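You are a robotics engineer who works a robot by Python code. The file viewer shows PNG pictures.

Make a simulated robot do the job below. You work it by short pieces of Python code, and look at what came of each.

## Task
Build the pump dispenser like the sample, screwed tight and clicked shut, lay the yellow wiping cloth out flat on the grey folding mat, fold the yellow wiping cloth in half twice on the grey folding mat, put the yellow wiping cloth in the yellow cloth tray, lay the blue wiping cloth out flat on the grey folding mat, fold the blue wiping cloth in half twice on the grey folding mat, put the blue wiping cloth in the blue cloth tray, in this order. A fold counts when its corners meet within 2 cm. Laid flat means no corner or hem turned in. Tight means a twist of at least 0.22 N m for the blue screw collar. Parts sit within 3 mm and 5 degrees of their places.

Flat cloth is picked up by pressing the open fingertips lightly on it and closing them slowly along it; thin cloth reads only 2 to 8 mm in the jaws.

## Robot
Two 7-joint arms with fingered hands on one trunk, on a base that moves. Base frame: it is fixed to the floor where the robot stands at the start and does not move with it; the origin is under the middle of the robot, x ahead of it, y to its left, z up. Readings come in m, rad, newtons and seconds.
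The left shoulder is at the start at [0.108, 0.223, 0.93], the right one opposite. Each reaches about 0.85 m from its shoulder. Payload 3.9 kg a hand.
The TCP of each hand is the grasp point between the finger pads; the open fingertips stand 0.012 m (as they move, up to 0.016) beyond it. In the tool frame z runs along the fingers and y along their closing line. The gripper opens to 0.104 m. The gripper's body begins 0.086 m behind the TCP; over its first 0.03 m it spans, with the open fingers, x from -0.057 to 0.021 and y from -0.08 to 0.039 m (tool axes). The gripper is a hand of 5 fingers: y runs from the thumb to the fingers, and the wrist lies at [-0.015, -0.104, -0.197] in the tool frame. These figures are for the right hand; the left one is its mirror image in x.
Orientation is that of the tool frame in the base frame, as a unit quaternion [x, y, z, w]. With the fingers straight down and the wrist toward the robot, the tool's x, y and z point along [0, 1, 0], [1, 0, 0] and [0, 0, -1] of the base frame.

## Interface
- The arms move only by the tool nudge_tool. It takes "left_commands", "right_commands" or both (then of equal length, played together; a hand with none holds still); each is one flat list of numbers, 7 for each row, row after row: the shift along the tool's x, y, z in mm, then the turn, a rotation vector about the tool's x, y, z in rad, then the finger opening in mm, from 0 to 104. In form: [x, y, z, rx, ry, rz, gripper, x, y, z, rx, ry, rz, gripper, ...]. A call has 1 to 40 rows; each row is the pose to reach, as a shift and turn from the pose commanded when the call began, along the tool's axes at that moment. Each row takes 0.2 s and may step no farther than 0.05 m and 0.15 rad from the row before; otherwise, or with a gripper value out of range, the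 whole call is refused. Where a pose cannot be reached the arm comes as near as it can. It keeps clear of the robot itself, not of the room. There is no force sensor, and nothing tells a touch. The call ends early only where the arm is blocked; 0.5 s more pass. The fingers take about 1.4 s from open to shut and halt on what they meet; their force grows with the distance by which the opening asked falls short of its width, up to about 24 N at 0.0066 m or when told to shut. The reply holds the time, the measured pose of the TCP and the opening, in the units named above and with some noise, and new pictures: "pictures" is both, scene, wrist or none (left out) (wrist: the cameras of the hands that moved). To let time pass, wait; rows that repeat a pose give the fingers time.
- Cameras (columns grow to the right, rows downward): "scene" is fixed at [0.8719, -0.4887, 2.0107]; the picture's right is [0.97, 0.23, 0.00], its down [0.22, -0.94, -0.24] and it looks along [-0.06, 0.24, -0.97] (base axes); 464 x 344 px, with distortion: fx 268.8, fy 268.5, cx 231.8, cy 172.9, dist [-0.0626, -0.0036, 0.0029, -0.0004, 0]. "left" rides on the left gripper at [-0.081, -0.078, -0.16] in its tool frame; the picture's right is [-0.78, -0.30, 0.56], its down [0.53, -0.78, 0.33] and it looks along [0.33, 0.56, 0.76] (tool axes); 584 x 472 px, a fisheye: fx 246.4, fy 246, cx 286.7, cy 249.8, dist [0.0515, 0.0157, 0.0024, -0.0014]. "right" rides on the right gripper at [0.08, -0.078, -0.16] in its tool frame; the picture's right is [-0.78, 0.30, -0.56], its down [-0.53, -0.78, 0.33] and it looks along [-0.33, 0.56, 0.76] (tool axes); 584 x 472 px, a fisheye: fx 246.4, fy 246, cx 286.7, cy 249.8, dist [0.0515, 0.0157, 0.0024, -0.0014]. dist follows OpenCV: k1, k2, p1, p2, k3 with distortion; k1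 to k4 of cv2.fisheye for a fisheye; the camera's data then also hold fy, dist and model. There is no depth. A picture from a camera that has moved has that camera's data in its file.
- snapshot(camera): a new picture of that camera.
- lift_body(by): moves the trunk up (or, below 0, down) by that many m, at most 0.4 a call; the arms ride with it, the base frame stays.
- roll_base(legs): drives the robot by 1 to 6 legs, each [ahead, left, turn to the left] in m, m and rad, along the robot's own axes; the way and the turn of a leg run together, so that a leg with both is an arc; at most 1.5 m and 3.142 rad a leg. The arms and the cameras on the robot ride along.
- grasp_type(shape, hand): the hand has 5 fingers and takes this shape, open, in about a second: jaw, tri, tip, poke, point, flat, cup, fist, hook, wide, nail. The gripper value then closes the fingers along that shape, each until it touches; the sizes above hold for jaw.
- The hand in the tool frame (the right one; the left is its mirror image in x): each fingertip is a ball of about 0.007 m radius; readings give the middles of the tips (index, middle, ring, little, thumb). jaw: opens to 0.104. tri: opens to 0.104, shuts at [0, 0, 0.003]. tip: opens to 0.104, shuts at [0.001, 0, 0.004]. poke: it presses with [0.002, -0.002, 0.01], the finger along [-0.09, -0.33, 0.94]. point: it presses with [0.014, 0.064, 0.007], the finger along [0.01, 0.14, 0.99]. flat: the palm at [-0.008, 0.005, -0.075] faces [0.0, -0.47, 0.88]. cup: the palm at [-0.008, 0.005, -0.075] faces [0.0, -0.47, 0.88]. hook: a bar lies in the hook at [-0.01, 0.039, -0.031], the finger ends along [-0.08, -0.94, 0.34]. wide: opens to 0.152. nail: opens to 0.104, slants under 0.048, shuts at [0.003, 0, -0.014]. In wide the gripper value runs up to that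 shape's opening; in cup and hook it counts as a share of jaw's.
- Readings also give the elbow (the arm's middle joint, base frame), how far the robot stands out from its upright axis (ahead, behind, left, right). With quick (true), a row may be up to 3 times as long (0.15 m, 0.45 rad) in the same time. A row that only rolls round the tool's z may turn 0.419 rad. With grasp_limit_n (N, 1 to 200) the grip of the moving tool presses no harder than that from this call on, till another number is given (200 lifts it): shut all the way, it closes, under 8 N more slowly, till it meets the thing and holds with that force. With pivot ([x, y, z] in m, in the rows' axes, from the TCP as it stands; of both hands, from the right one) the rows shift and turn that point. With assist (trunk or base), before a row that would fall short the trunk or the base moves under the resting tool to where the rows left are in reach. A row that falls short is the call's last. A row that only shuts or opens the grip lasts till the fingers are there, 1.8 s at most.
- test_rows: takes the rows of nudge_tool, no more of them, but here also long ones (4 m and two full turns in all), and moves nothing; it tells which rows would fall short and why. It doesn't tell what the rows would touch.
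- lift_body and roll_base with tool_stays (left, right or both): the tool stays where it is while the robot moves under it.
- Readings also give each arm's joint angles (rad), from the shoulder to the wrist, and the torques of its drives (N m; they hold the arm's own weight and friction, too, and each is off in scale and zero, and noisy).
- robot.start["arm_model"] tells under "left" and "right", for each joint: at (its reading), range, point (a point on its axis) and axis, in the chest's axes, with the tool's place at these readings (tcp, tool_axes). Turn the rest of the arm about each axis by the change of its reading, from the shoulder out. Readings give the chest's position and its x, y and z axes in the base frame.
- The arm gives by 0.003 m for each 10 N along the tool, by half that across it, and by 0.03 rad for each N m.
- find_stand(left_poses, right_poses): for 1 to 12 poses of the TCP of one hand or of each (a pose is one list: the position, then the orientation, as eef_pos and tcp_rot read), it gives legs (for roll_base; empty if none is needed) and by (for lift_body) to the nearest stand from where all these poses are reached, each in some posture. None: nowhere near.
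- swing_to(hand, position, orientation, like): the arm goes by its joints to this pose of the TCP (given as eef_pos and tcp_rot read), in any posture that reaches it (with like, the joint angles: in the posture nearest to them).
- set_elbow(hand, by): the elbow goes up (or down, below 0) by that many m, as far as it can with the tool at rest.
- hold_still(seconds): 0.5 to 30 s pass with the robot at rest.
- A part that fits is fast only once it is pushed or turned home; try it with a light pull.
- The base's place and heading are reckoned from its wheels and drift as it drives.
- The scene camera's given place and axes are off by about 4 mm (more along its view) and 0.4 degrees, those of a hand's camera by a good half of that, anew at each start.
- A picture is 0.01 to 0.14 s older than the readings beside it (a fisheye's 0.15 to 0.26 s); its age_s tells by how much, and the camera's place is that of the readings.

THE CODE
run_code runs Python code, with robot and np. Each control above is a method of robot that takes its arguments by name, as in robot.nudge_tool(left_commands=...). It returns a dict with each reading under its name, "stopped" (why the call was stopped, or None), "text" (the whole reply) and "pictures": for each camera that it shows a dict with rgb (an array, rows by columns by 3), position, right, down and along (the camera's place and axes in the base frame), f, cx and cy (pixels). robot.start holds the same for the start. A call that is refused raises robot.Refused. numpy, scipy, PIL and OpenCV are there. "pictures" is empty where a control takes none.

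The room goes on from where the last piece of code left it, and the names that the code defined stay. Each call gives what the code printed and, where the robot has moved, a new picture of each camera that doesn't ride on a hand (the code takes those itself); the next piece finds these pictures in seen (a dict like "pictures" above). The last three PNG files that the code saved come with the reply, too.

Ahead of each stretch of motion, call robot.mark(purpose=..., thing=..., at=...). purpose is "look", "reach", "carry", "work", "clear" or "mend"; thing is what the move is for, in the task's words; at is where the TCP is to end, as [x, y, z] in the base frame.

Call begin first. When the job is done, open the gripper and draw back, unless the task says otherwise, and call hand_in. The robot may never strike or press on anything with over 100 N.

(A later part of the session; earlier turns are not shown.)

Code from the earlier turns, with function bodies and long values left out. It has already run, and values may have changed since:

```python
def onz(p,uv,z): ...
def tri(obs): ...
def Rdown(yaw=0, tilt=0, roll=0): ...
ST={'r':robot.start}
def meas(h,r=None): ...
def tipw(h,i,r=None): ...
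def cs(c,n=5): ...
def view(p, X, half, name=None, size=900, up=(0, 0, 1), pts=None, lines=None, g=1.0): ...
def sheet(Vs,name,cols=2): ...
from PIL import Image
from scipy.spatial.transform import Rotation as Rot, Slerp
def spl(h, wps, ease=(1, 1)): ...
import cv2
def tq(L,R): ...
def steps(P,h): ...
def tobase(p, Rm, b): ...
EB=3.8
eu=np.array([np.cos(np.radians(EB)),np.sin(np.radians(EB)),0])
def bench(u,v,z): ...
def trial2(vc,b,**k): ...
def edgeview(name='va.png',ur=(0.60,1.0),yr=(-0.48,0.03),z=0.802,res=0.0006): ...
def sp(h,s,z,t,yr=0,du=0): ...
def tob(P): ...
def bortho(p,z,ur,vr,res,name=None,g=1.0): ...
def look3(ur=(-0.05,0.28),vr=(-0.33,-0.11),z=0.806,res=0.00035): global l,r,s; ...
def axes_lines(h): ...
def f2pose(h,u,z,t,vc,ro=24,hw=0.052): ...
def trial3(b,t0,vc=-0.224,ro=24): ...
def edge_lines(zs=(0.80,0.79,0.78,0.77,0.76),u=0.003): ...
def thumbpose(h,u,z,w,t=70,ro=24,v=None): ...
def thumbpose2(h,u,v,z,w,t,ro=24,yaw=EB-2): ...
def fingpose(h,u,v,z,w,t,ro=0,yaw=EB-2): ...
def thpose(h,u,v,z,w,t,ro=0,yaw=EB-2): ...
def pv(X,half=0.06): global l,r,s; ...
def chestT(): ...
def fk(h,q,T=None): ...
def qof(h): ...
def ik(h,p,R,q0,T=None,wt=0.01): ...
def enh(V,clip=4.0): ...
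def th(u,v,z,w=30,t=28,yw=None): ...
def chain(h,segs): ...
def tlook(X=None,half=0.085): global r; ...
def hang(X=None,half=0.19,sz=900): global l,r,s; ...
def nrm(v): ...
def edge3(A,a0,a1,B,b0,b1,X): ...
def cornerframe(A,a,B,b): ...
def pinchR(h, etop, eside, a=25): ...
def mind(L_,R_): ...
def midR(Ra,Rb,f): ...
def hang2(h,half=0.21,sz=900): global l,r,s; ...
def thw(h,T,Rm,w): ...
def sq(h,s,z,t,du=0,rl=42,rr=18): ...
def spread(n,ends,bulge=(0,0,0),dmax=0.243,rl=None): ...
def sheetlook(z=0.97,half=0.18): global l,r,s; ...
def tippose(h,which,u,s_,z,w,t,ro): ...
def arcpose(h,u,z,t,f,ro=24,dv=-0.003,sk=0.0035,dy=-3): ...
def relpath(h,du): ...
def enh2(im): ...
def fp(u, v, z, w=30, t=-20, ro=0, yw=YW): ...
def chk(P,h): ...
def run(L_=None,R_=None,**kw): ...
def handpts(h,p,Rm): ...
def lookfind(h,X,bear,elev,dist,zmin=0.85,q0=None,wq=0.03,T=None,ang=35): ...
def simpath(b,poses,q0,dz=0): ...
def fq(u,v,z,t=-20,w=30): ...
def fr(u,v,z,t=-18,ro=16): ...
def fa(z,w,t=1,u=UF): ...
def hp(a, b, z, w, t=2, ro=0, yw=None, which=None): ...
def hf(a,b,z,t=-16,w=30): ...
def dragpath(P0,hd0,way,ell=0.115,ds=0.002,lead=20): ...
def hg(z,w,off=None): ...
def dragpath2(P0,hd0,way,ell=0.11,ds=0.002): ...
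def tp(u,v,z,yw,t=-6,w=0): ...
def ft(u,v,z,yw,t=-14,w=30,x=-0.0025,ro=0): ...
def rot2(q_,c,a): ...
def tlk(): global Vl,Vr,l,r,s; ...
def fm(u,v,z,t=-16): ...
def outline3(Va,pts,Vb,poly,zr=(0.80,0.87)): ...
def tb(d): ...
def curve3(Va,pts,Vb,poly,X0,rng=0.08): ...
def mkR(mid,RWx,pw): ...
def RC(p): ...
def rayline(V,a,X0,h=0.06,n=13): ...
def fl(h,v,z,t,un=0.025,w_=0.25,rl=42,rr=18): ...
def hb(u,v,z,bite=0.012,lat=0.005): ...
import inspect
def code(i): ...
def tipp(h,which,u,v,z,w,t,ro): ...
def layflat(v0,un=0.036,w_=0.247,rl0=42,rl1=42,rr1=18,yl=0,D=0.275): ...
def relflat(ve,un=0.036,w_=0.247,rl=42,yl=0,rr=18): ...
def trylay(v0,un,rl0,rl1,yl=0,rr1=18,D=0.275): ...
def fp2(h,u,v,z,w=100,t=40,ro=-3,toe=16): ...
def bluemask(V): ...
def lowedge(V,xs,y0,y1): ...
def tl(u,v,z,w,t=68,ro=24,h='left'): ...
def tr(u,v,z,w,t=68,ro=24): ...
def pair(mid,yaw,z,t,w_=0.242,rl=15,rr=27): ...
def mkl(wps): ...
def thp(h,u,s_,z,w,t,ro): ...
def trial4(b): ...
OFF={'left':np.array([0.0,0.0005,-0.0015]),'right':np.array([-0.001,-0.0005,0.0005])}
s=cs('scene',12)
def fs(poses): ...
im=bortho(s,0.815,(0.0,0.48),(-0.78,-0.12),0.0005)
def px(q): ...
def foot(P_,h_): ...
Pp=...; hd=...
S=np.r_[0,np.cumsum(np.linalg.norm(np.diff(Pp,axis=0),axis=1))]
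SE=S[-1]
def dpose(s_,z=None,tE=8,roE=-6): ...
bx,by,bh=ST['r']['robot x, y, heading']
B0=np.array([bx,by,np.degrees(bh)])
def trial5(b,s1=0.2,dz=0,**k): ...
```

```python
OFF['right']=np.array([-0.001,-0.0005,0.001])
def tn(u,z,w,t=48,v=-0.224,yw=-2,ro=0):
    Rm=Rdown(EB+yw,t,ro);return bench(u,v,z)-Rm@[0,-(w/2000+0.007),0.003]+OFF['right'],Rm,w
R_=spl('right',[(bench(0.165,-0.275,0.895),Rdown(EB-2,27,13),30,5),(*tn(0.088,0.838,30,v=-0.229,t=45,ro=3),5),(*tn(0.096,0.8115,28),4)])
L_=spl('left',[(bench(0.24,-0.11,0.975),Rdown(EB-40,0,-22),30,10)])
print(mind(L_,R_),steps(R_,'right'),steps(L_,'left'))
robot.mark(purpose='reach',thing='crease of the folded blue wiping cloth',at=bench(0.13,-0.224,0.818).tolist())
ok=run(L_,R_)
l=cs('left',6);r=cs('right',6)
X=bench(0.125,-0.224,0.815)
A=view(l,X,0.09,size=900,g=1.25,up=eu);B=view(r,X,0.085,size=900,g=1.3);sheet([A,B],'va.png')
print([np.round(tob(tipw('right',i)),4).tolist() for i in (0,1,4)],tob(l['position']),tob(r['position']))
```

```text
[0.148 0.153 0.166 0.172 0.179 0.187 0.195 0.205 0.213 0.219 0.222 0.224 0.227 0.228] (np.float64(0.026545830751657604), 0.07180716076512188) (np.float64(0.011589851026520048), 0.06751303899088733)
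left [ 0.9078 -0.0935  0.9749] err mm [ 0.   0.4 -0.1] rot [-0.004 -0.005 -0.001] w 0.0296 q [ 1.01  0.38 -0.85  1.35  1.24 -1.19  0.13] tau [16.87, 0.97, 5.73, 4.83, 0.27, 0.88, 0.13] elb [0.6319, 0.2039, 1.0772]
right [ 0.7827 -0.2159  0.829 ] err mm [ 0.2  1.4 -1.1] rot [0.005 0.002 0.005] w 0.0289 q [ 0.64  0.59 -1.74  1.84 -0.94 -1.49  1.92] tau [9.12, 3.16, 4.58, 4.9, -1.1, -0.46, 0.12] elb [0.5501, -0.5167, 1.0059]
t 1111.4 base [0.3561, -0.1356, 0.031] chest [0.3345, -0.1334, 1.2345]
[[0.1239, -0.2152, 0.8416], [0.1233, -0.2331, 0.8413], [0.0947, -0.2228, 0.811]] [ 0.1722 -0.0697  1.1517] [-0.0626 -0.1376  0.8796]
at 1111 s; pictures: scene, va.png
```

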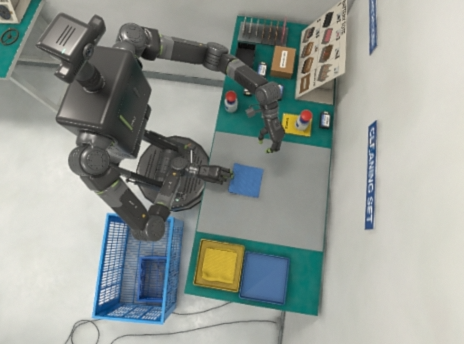

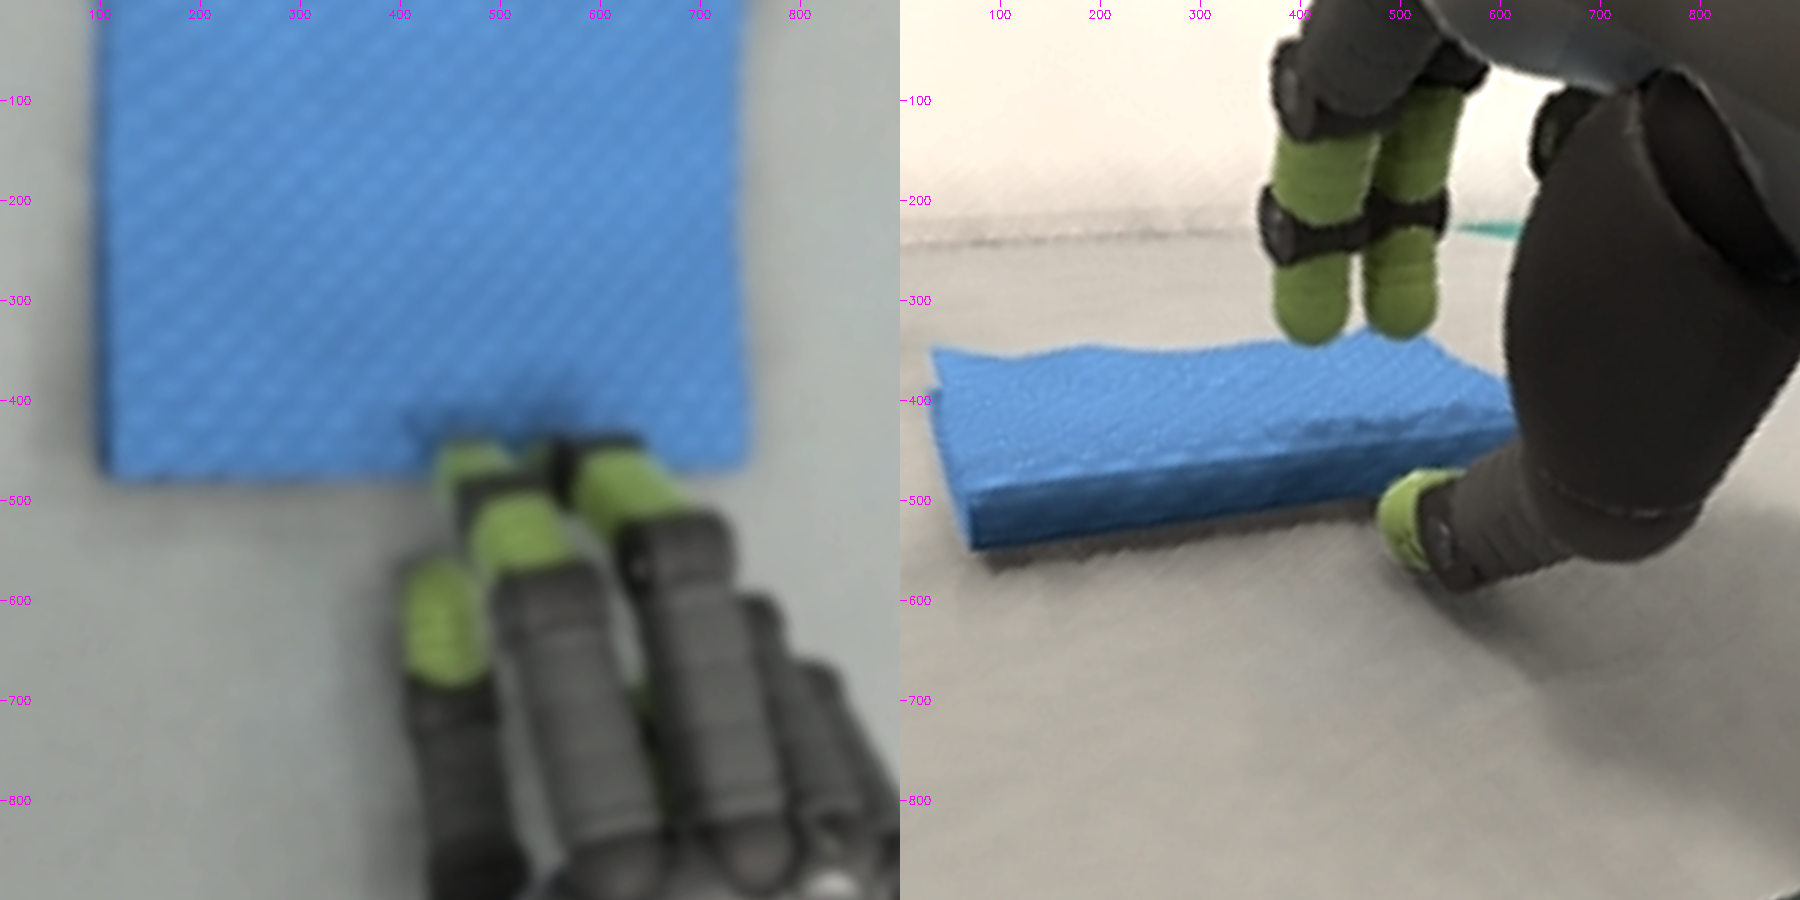

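```python
l=cs('left',12);r=cs('right',12)
X=bench(0.125,-0.158,0.813)
A2=view(l,X,0.03,size=900,g=1.4,up=eu);B2=view(r,X,0.025,size=900,g=1.6);sheet([A2,B2],'va.png')
for nm,a,b in (('top',(112,485),(72,492)),('bot',(100,470),(72,550))):
    Y,e=tri([(A,a),(B,b)]);print(nm,tob(Y).round(4),np.round(e,1).tolist())
for z in (0.802,0.805,0.808,0.811): print(z,tob(onz(B,(72,550),z)).round(4),tob(onz(B,(300,520),z)).round(4))
print('shadow edge',tob(onz(B,(300,548),0.8015)).round(4))
for z in (0.814,0.817,0.82): print(z,tob(onz(B,(72,492),z)).round(4),tob(onz(A,(112,485),z)).round(4))
```

```text
top [ 0.1225 -0.1549  0.8175] [[1.9, -0.0], [-2.0, 0.8]]
bot [ 0.1239 -0.1547  0.8071] [[-1.5, 0.0], [1.6, -0.6]]
0.802 [ 0.1368 -0.1556  0.802 ] [ 0.1342 -0.1969  0.802 ]
0.805 [ 0.1291 -0.1549  0.805 ] [ 0.1266 -0.1946  0.805 ]
0.808 [ 0.1214 -0.1542  0.808 ] [ 0.119  -0.1923  0.808 ]
0.811 [ 0.1137 -0.1535  0.811 ] [ 0.1114 -0.19    0.811 ]
shadow edge [ 0.122  -0.193   0.8015]
0.814 [ 0.1331 -0.1563  0.814 ] [ 0.122  -0.1555  0.814 ]
0.817 [ 0.1241 -0.1554  0.817 ] [ 0.1224 -0.1547  0.817 ]
0.82 [ 0.1152 -0.1546  0.82  ] [ 0.1229 -0.154   0.82  ]
at 1111 s; pictures: va.png
```

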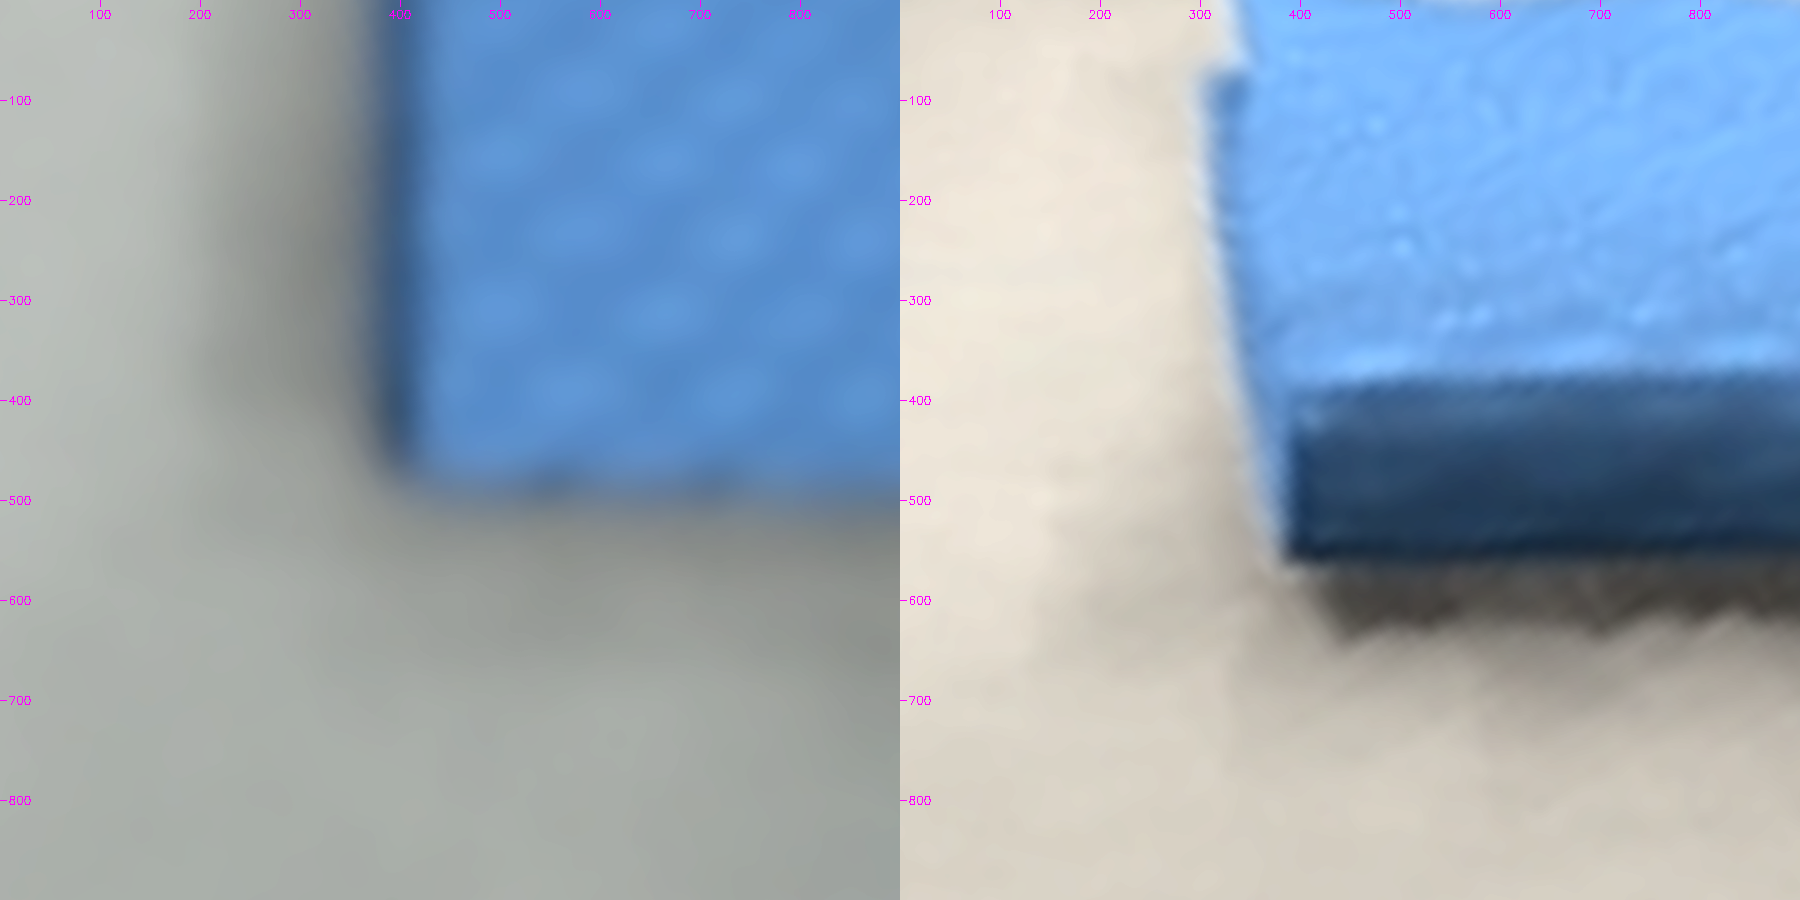

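```python
OFF['right']=np.array([0.0,-0.001,0.001])
R_=spl('right',[(*tn(0.108,0.8095,22,t=45),2),(*tn(0.1145,0.8092,16,t=43),2)])
R_+=[list(tn(u,z,w,t=43)) for u,z,w in ((0.1165,0.8092,12.5),(0.1188,0.8092,9),(0.1205,0.8098,5.5))]
pS=tn(0.122,0.811,2,t=43);R_+=[[pS[0],pS[1],0]]*4
ok=run(None,R_,grasp_limit_n=10)
l=cs('left',6);r=cs('right',6)
X=bench(0.135,-0.215,0.817)
A=view(l,bench(0.185,-0.224,0.812),0.10,size=900,g=1.25,up=eu);B=view(r,X,0.075,size=900,g=1.3);sheet([A,B],'va.png')
print(tob(meas('right')[0]),[np.round(tob(tipw('right',i)),4).tolist() for i in (0,1,4)])
```

```text
right [ 0.8013 -0.2174  0.8188] err mm [-0.1 -1.1 -0.9] rot [ 0.003 -0.004  0.005] w 0.0059 q [ 0.67  0.59 -1.7   1.82 -0.82 -1.41  1.9 ] tau [10.27, 2.83, 5.07, 4.52, -0.96, -0.38, 0.09] elb [0.5549, -0.5172, 1.0101]
t 1114.5 base [0.3561, -0.1356, 0.031] chest [0.3345, -0.1334, 1.2345]
[ 0.1256 -0.2262  0.8188] [[0.1337, -0.2172, 0.8216], [0.1325, -0.2351, 0.8211], [0.1235, -0.2264, 0.815]]
at 1114 s; pictures: scene, va.png
```

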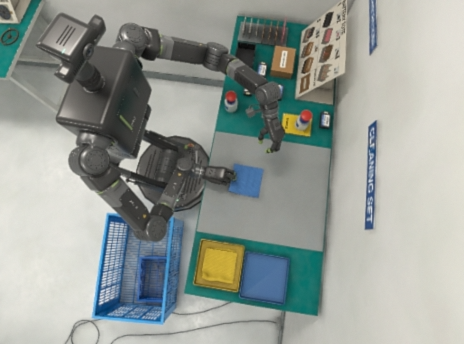

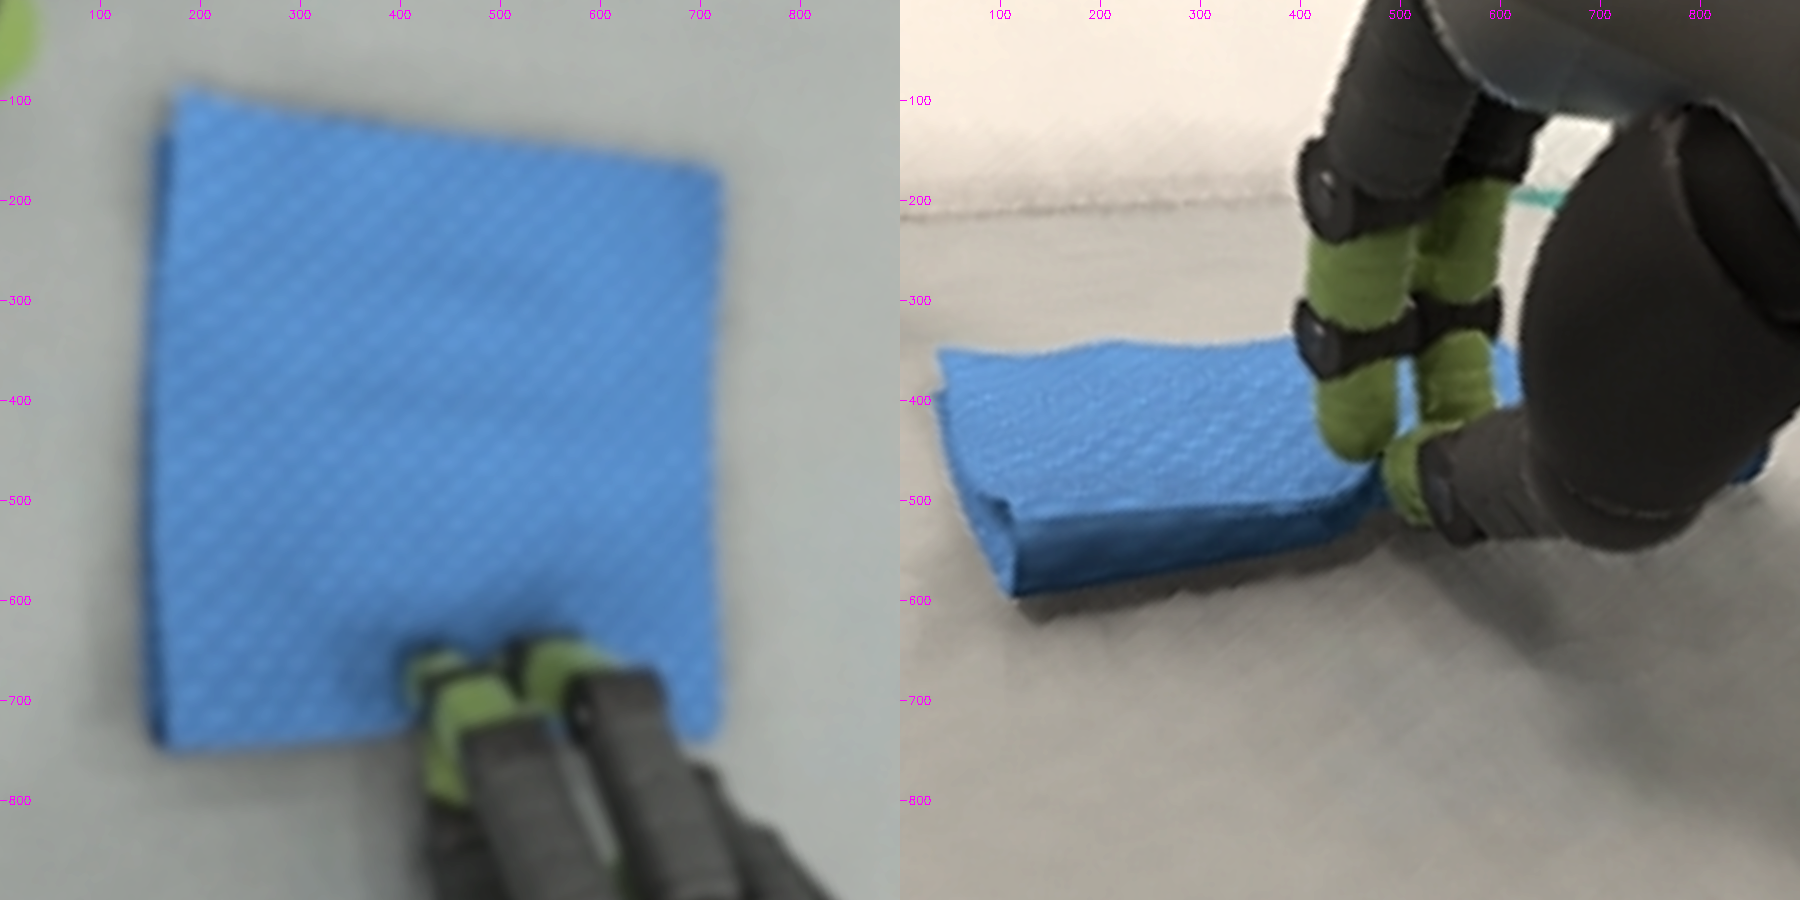

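```python
l=cs('left',10);r=cs('right',10)
X=bench(0.128,-0.22,0.817)
A=view(l,X,0.04,size=900,g=1.3,up=eu);B=view(r,X,0.03,size=900,g=1.6);sheet([A,B],'va.png')
r_=robot.snapshot(camera='right');print({k:r_[k] for k in r_ if k.startswith('right_') and k in('right_width','right_fingertips')})
print(ST['r']['right_fingertips'])
```

```text
{}
[[0.0093, 0.0076, 0.0034], [-0.0087, 0.0068, 0.0032], [-0.0249, -0.0051, -0.0647], [-0.0372, -0.0058, -0.0705], [-0.0003, -0.0041, 0.0013]]
at 1114 s; pictures: va.png
```

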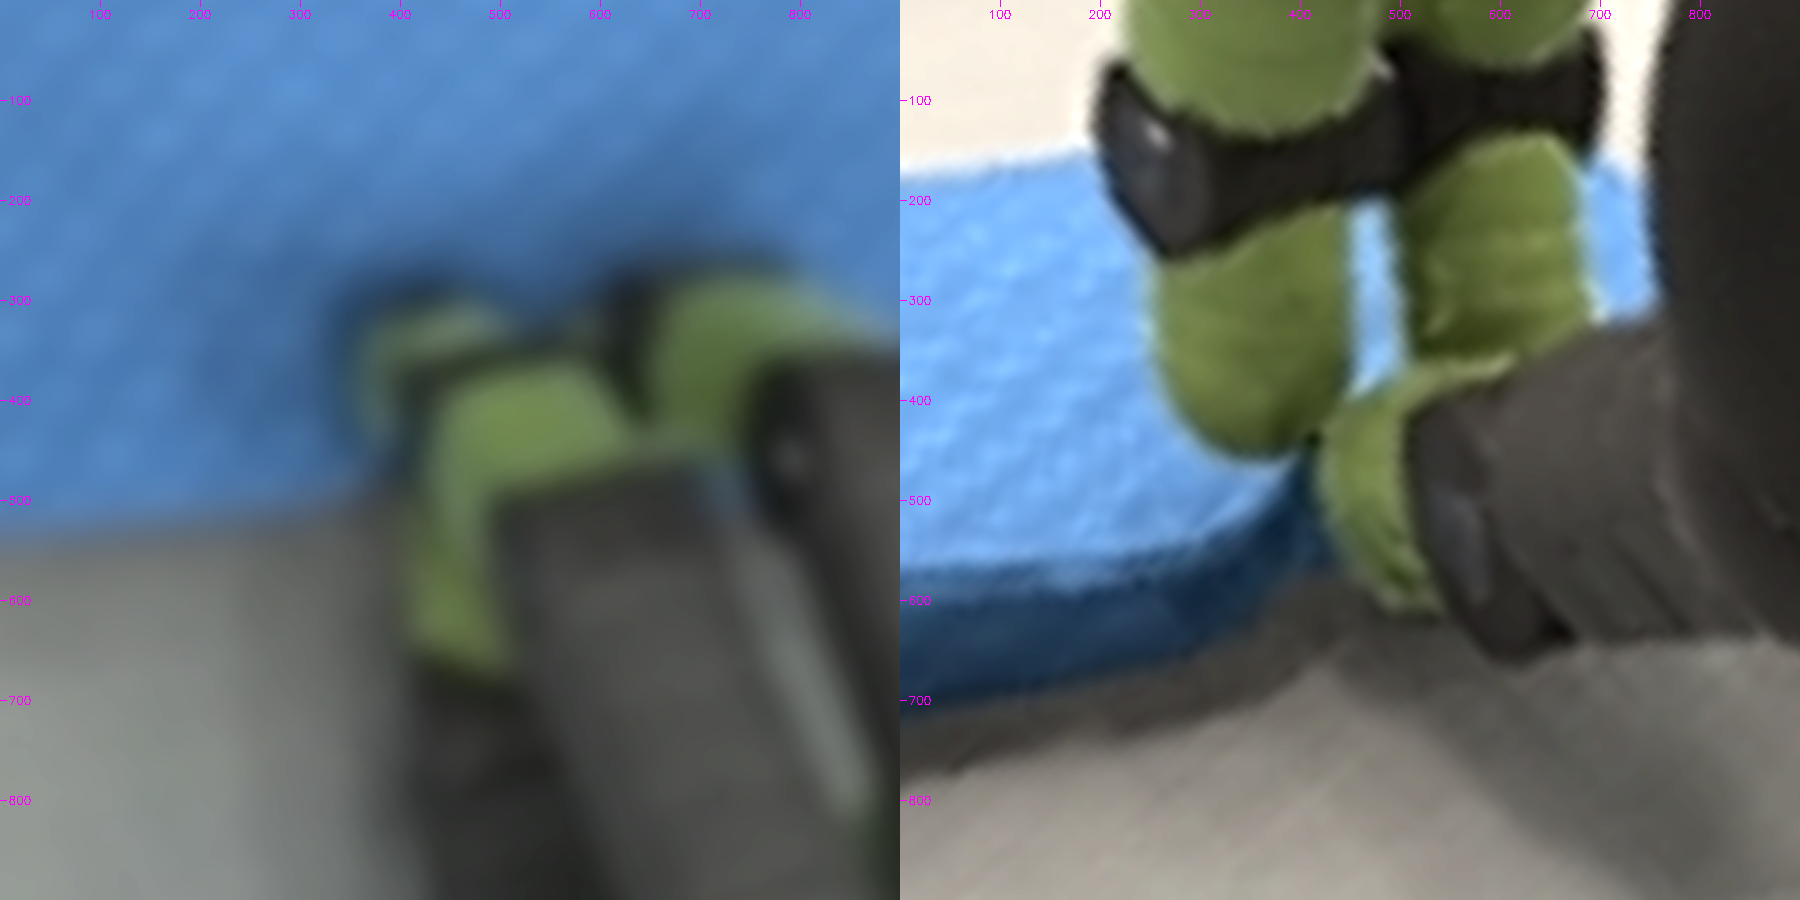

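```python
robot.mark(purpose='mend',thing='crease of the folded blue wiping cloth (deeper pinch)',at=bench(0.141,-0.224,0.817).tolist())
def fg(z,w,t,u=0.1445,off=None,v=-0.2245):
    Rm=Rdown(EB-2,t,0);o=(w/2000+0.007) if off is None else off
    return [bench(u,v,z)-Rm@[0,o,0.0035]+OFF['right'],Rm,w]
R_=spl('right',[(*fg(0.829,14,36,u=0.136),2),(*fg(0.830,30,12,u=0.144),4),(*fg(0.8125,30,3),3)])
ok=run(None,R_)
l=cs('left',6);r=cs('right',6)
X=bench(0.135,-0.215,0.817)
A=view(l,bench(0.185,-0.224,0.812),0.10,size=900,g=1.25,up=eu);B=view(r,X,0.075,size=900,g=1.3);sheet([A,B],'va.png')
print(tob(meas('right')[0]),[np.round(tob(tipw('right',i)),4).tolist() for i in (0,1,4)])
```

```text
right [ 0.7977 -0.2151  0.8146] err mm [-0.2  1.  -1.2] rot [ 0.003  0.    -0.002] w 0.0307 q [ 0.91  0.62 -1.53  1.91  0.23 -1.3   1.48] tau [12.42, 2.79, 6.07, 3.63, -0.47, 0.02, 0.06] elb [0.6027, -0.5243, 1.0627]
t 1116.8 base [0.3561, -0.1356, 0.031] chest [0.3348, -0.1346, 1.2356]
[ 0.1221 -0.2237  0.8146] [[0.1445, -0.2156, 0.8117], [0.1437, -0.2335, 0.8117], [0.0993, -0.2226, 0.8104]]
at 1117 s; pictures: scene, va.png
```

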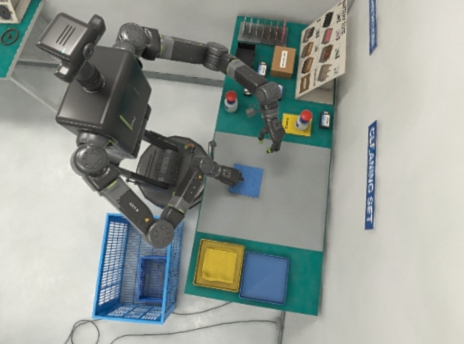

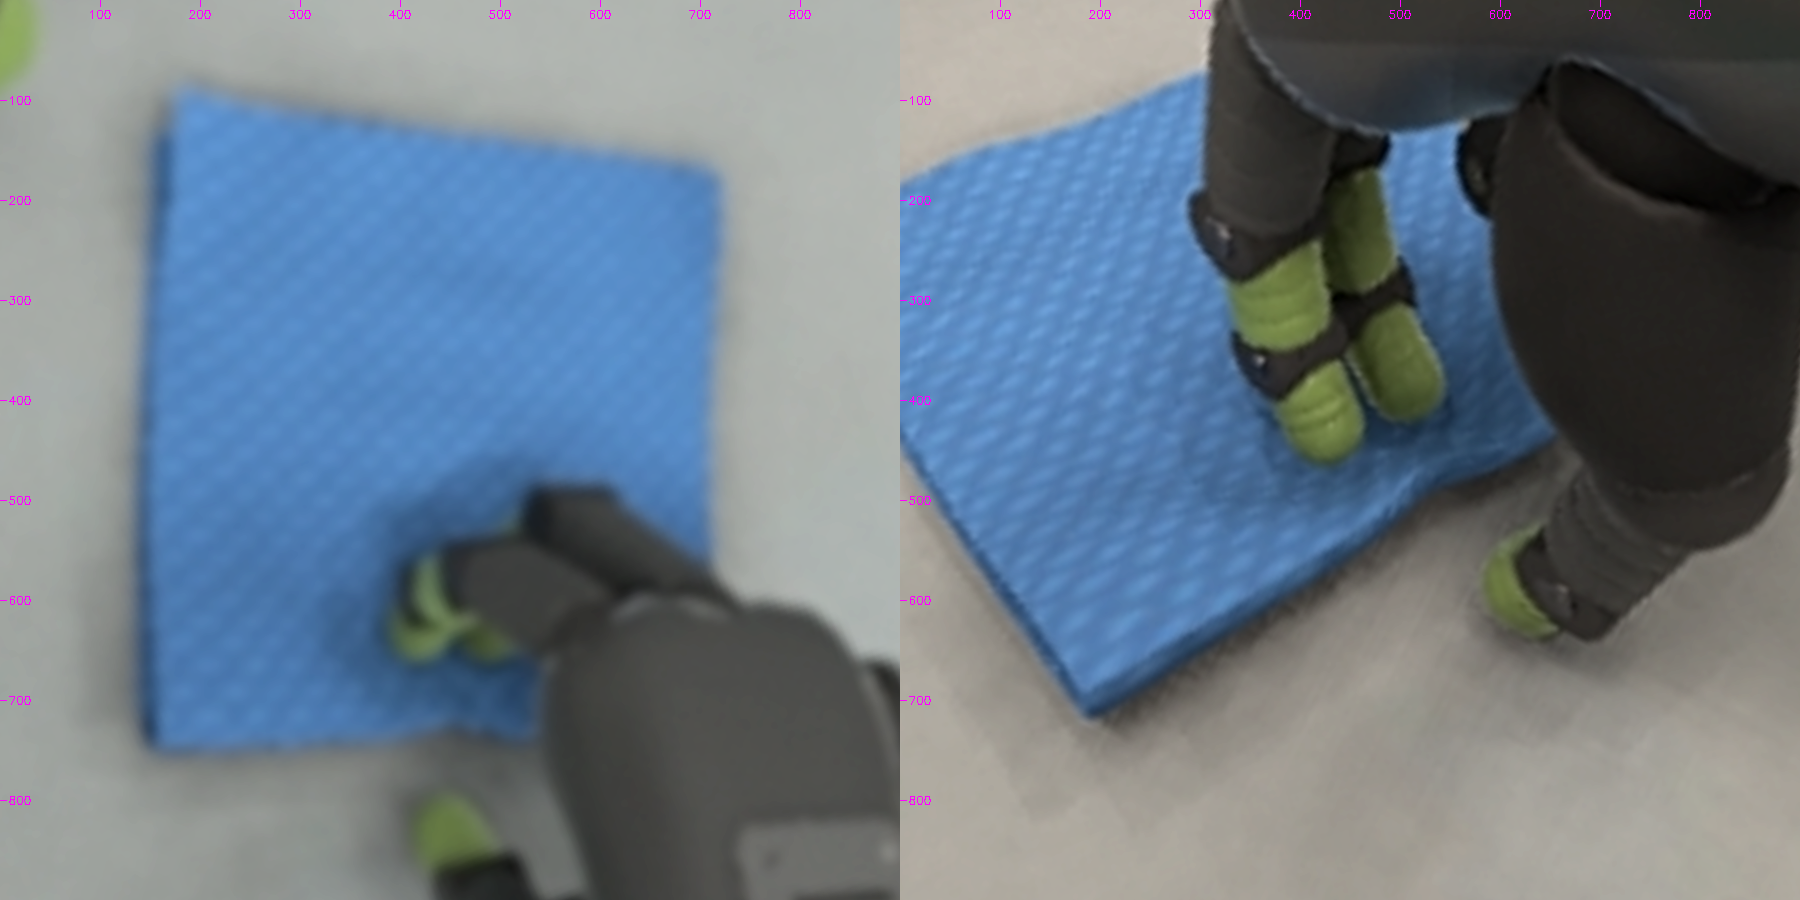

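```python
R_=[fg(0.8128,w,t) for w,t in ((26,3.5),(21,4),(16,5),(11,6),(7,7))]+[fg(0.8135,0,8,off=0.0075),fg(0.814,0,8,off=0.0055),fg(0.814,0,8,off=0.005),fg(0.814,0,8,off=0.005),fg(0.814,0,8,off=0.005)]
ok=run(None,R_,grasp_limit_n=10)
l=cs('left',6);r=cs('right',6)
X=bench(0.138,-0.215,0.817)
A=view(l,bench(0.185,-0.224,0.812),0.10,size=900,g=1.25,up=eu);B=view(r,X,0.06,size=900,g=1.3);sheet([A,B],'va.png')
print(tob(meas('right')[0]),[np.round(tob(tipw('right',i)),4).tolist() for i in (0,1,4)])
```

```text
right [ 0.815  -0.2146  0.8171] err mm [ 0.4  1.  -0.7] rot [ 0.005 -0.     0.003] w 0.0 q [ 0.89  0.61 -1.53  1.88  0.12 -1.28  1.5 ] tau [12.35, 2.08, 6.25, 3.13, -0.74, 0.14, 0.07] elb [0.6012, -0.5193, 1.0595]
t 1119.3 base [0.3562, -0.1356, 0.031] chest [0.3347, -0.1347, 1.2355]
[ 0.1394 -0.2243  0.8171] [[0.1435, -0.2152, 0.8141], [0.1437, -0.2334, 0.8126], [0.1323, -0.2232, 0.8123]]
at 1120 s; pictures: scene, va.png
```

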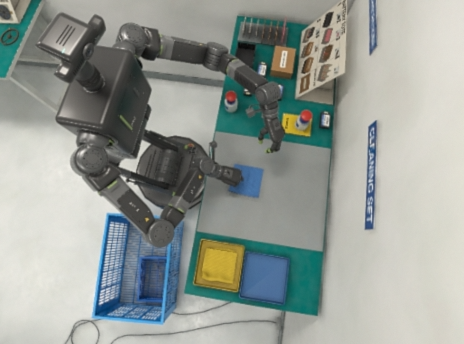

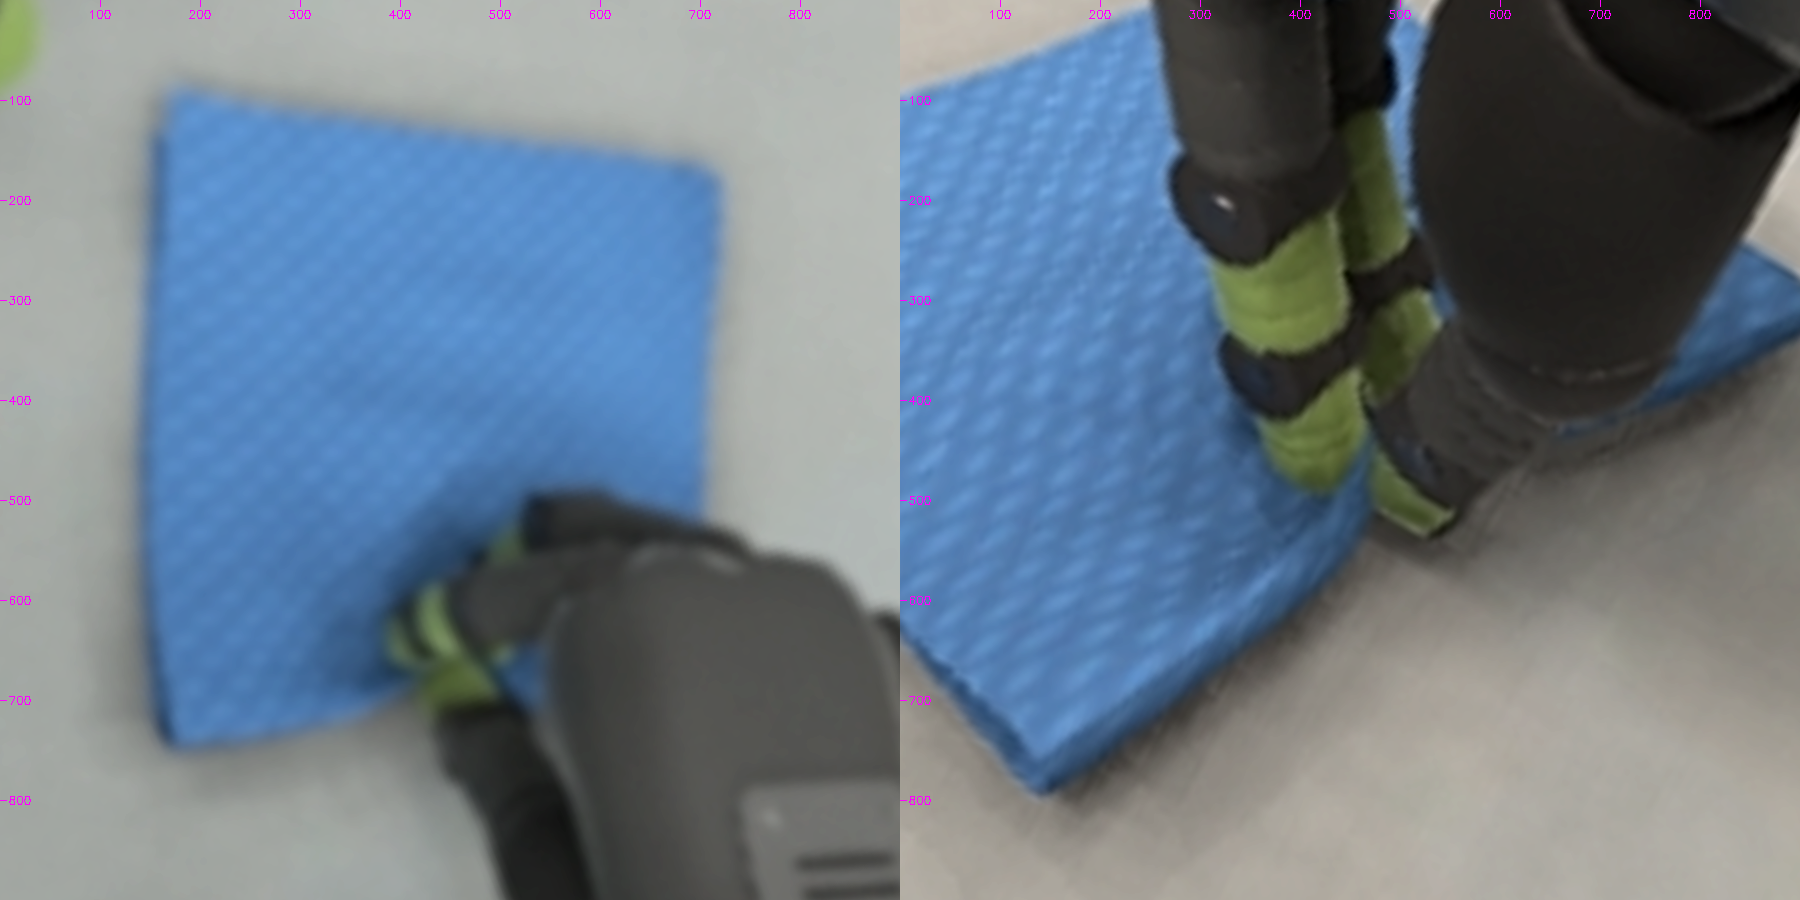

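```python
ts,Pp,hd=dragpath2((0.1395,-0.2245),-2,[(0.113,-0.258),(0.126,-0.32),(0.20,-0.375),(0.29,-0.44),(0.335,-0.53),(0.338,-0.61),(0.331,-0.682)],ell=0.10)
S=np.r_[0,np.cumsum(np.linalg.norm(np.diff(Pp,axis=0),axis=1))];SE=S[-1];print(SE)
def dpose(s_,z=None,tE=8,roE=-6):
    u,v,h_=[np.interp(s_,S,a) for a in (Pp[:,0],Pp[:,1],hd)]
    yw=np.interp(h_,[-2,90,130],[-2,83,113]);t=np.interp(s_,[0,0.02,0.18,0.3,SE],[8,22,20,14,tE]);ro=np.interp(s_,[0,0.35,SE],[0,0,roE])
    if z is None: z=np.interp(s_,[0,0.0005,0.002,0.006,0.013,0.023,0.05,0.3,0.4,SE-0.08,SE-0.03,SE],[0.817,0.821,0.827,0.834,0.840,0.844,0.847,0.850,0.864,0.864,0.85,0.83])
    return [bench(u,v,z)+OFF['right'],Rdown(EB+yw,t,ro),0]
ss=np.r_[0.0005,0.002,0.006,0.013,0.023,0.035,0.045]
D1=[dpose(x) for x in ss]
robot.mark(purpose='carry',thing='folded blue wiping cloth to the blue cloth tray',at=bench(0.331,-0.682,0.83).tolist())
ok=run(None,D1)
l=cs('left',6);r=cs('right',4)
A=view(l,bench(0.175,-0.24,0.812),0.11,size=900,g=1.25,up=eu);B=view(r,bench(0.15,-0.24,0.825),0.09,size=900,g=1.3);sheet([A,B],'va.png')
print([(round(x,2),round(float(np.interp(x,S,hd)))) for x in np.arange(0,SE,0.05)])
```

```text
0.5679072297829425
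right [ 0.7915 -0.2523  0.8469] err mm [ 1.1  0.5 -0.5] rot [ 0.002 -0.003  0.001] w 0.0 q [ 0.86  0.9  -1.62  2.08 -0.25 -0.94  1.54] tau [10.15, 4.11, 6.33, 4.07, -0.73, -0.01, 0.12] elb [0.5489, -0.5963, 1.0926]
t 1121.6 base [0.3561, -0.1356, 0.031] chest [0.3346, -0.1351, 1.2353]
[(np.float64(0.0), -2), (np.float64(0.05), 19), (np.float64(0.1), 46), (np.float64(0.15), 73), (np.float64(0.2), 99), (np.float64(0.25), 118), (np.float64(0.3), 127), (np.float64(0.35), 127), (np.float64(0.4), 121), (np.float64(0.45), 112), (np.float64(0.5), 103), (np.float64(0.55), 96)]
at 1123 s; pictures: scene, va.png
```

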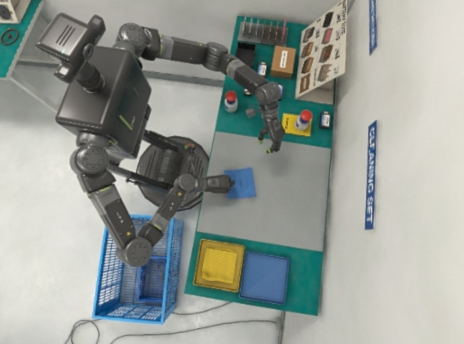

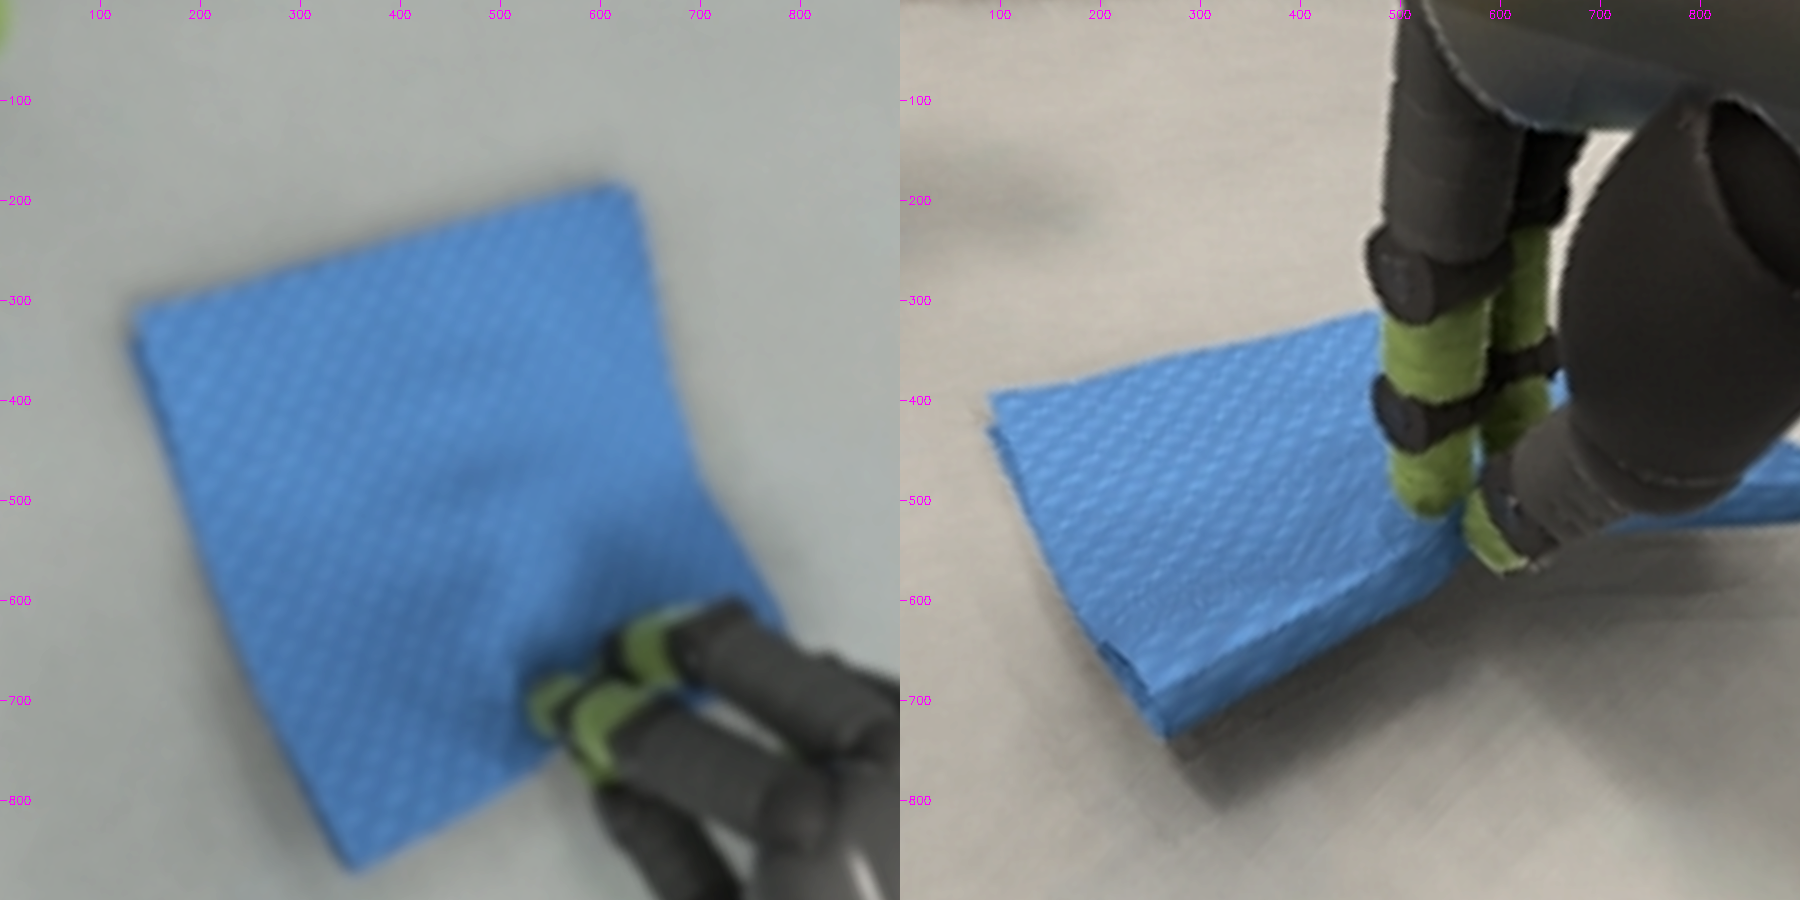

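```python
ss=np.r_[0.052,np.arange(0.063,0.195,0.014),0.2]
D2=[dpose(x) for x in ss];print(steps(D2,'right'))
ok=run(None,D2)
l=cs('left',6);r=cs('right',4);s=cs('scene',6)
A=view(l,bench(0.19,-0.31,0.812),0.11,size=900,g=1.25,up=eu);B=view(r,bench(0.19,-0.33,0.825),0.11,size=900,g=1.3);sheet([A,B],'va.png')
bortho(s,0.812,(0.05,0.45),(-0.76,-0.18),0.0005,'vb.png');
```

```text
(np.float64(0.014000684840904377), 0.1244281578147103)
right [ 0.8843 -0.3592  0.85  ] err mm [0.6 2.  0.2] rot [ 0.006 -0.001 -0.003] w 0.0 q [ 1.28  0.66 -1.9   0.78 -0.29  1.24  1.15] tau [17.35, 3.66, 5.4, -0.32, 0.83, 0.39, 0.11] elb [0.6425, -0.5351, 1.1505]
t 1129.0 base [0.3561, -0.1356, 0.031] chest [0.3356, -0.1365, 1.2337]
at 1130 s; pictures: scene, va.png, vb.png
```

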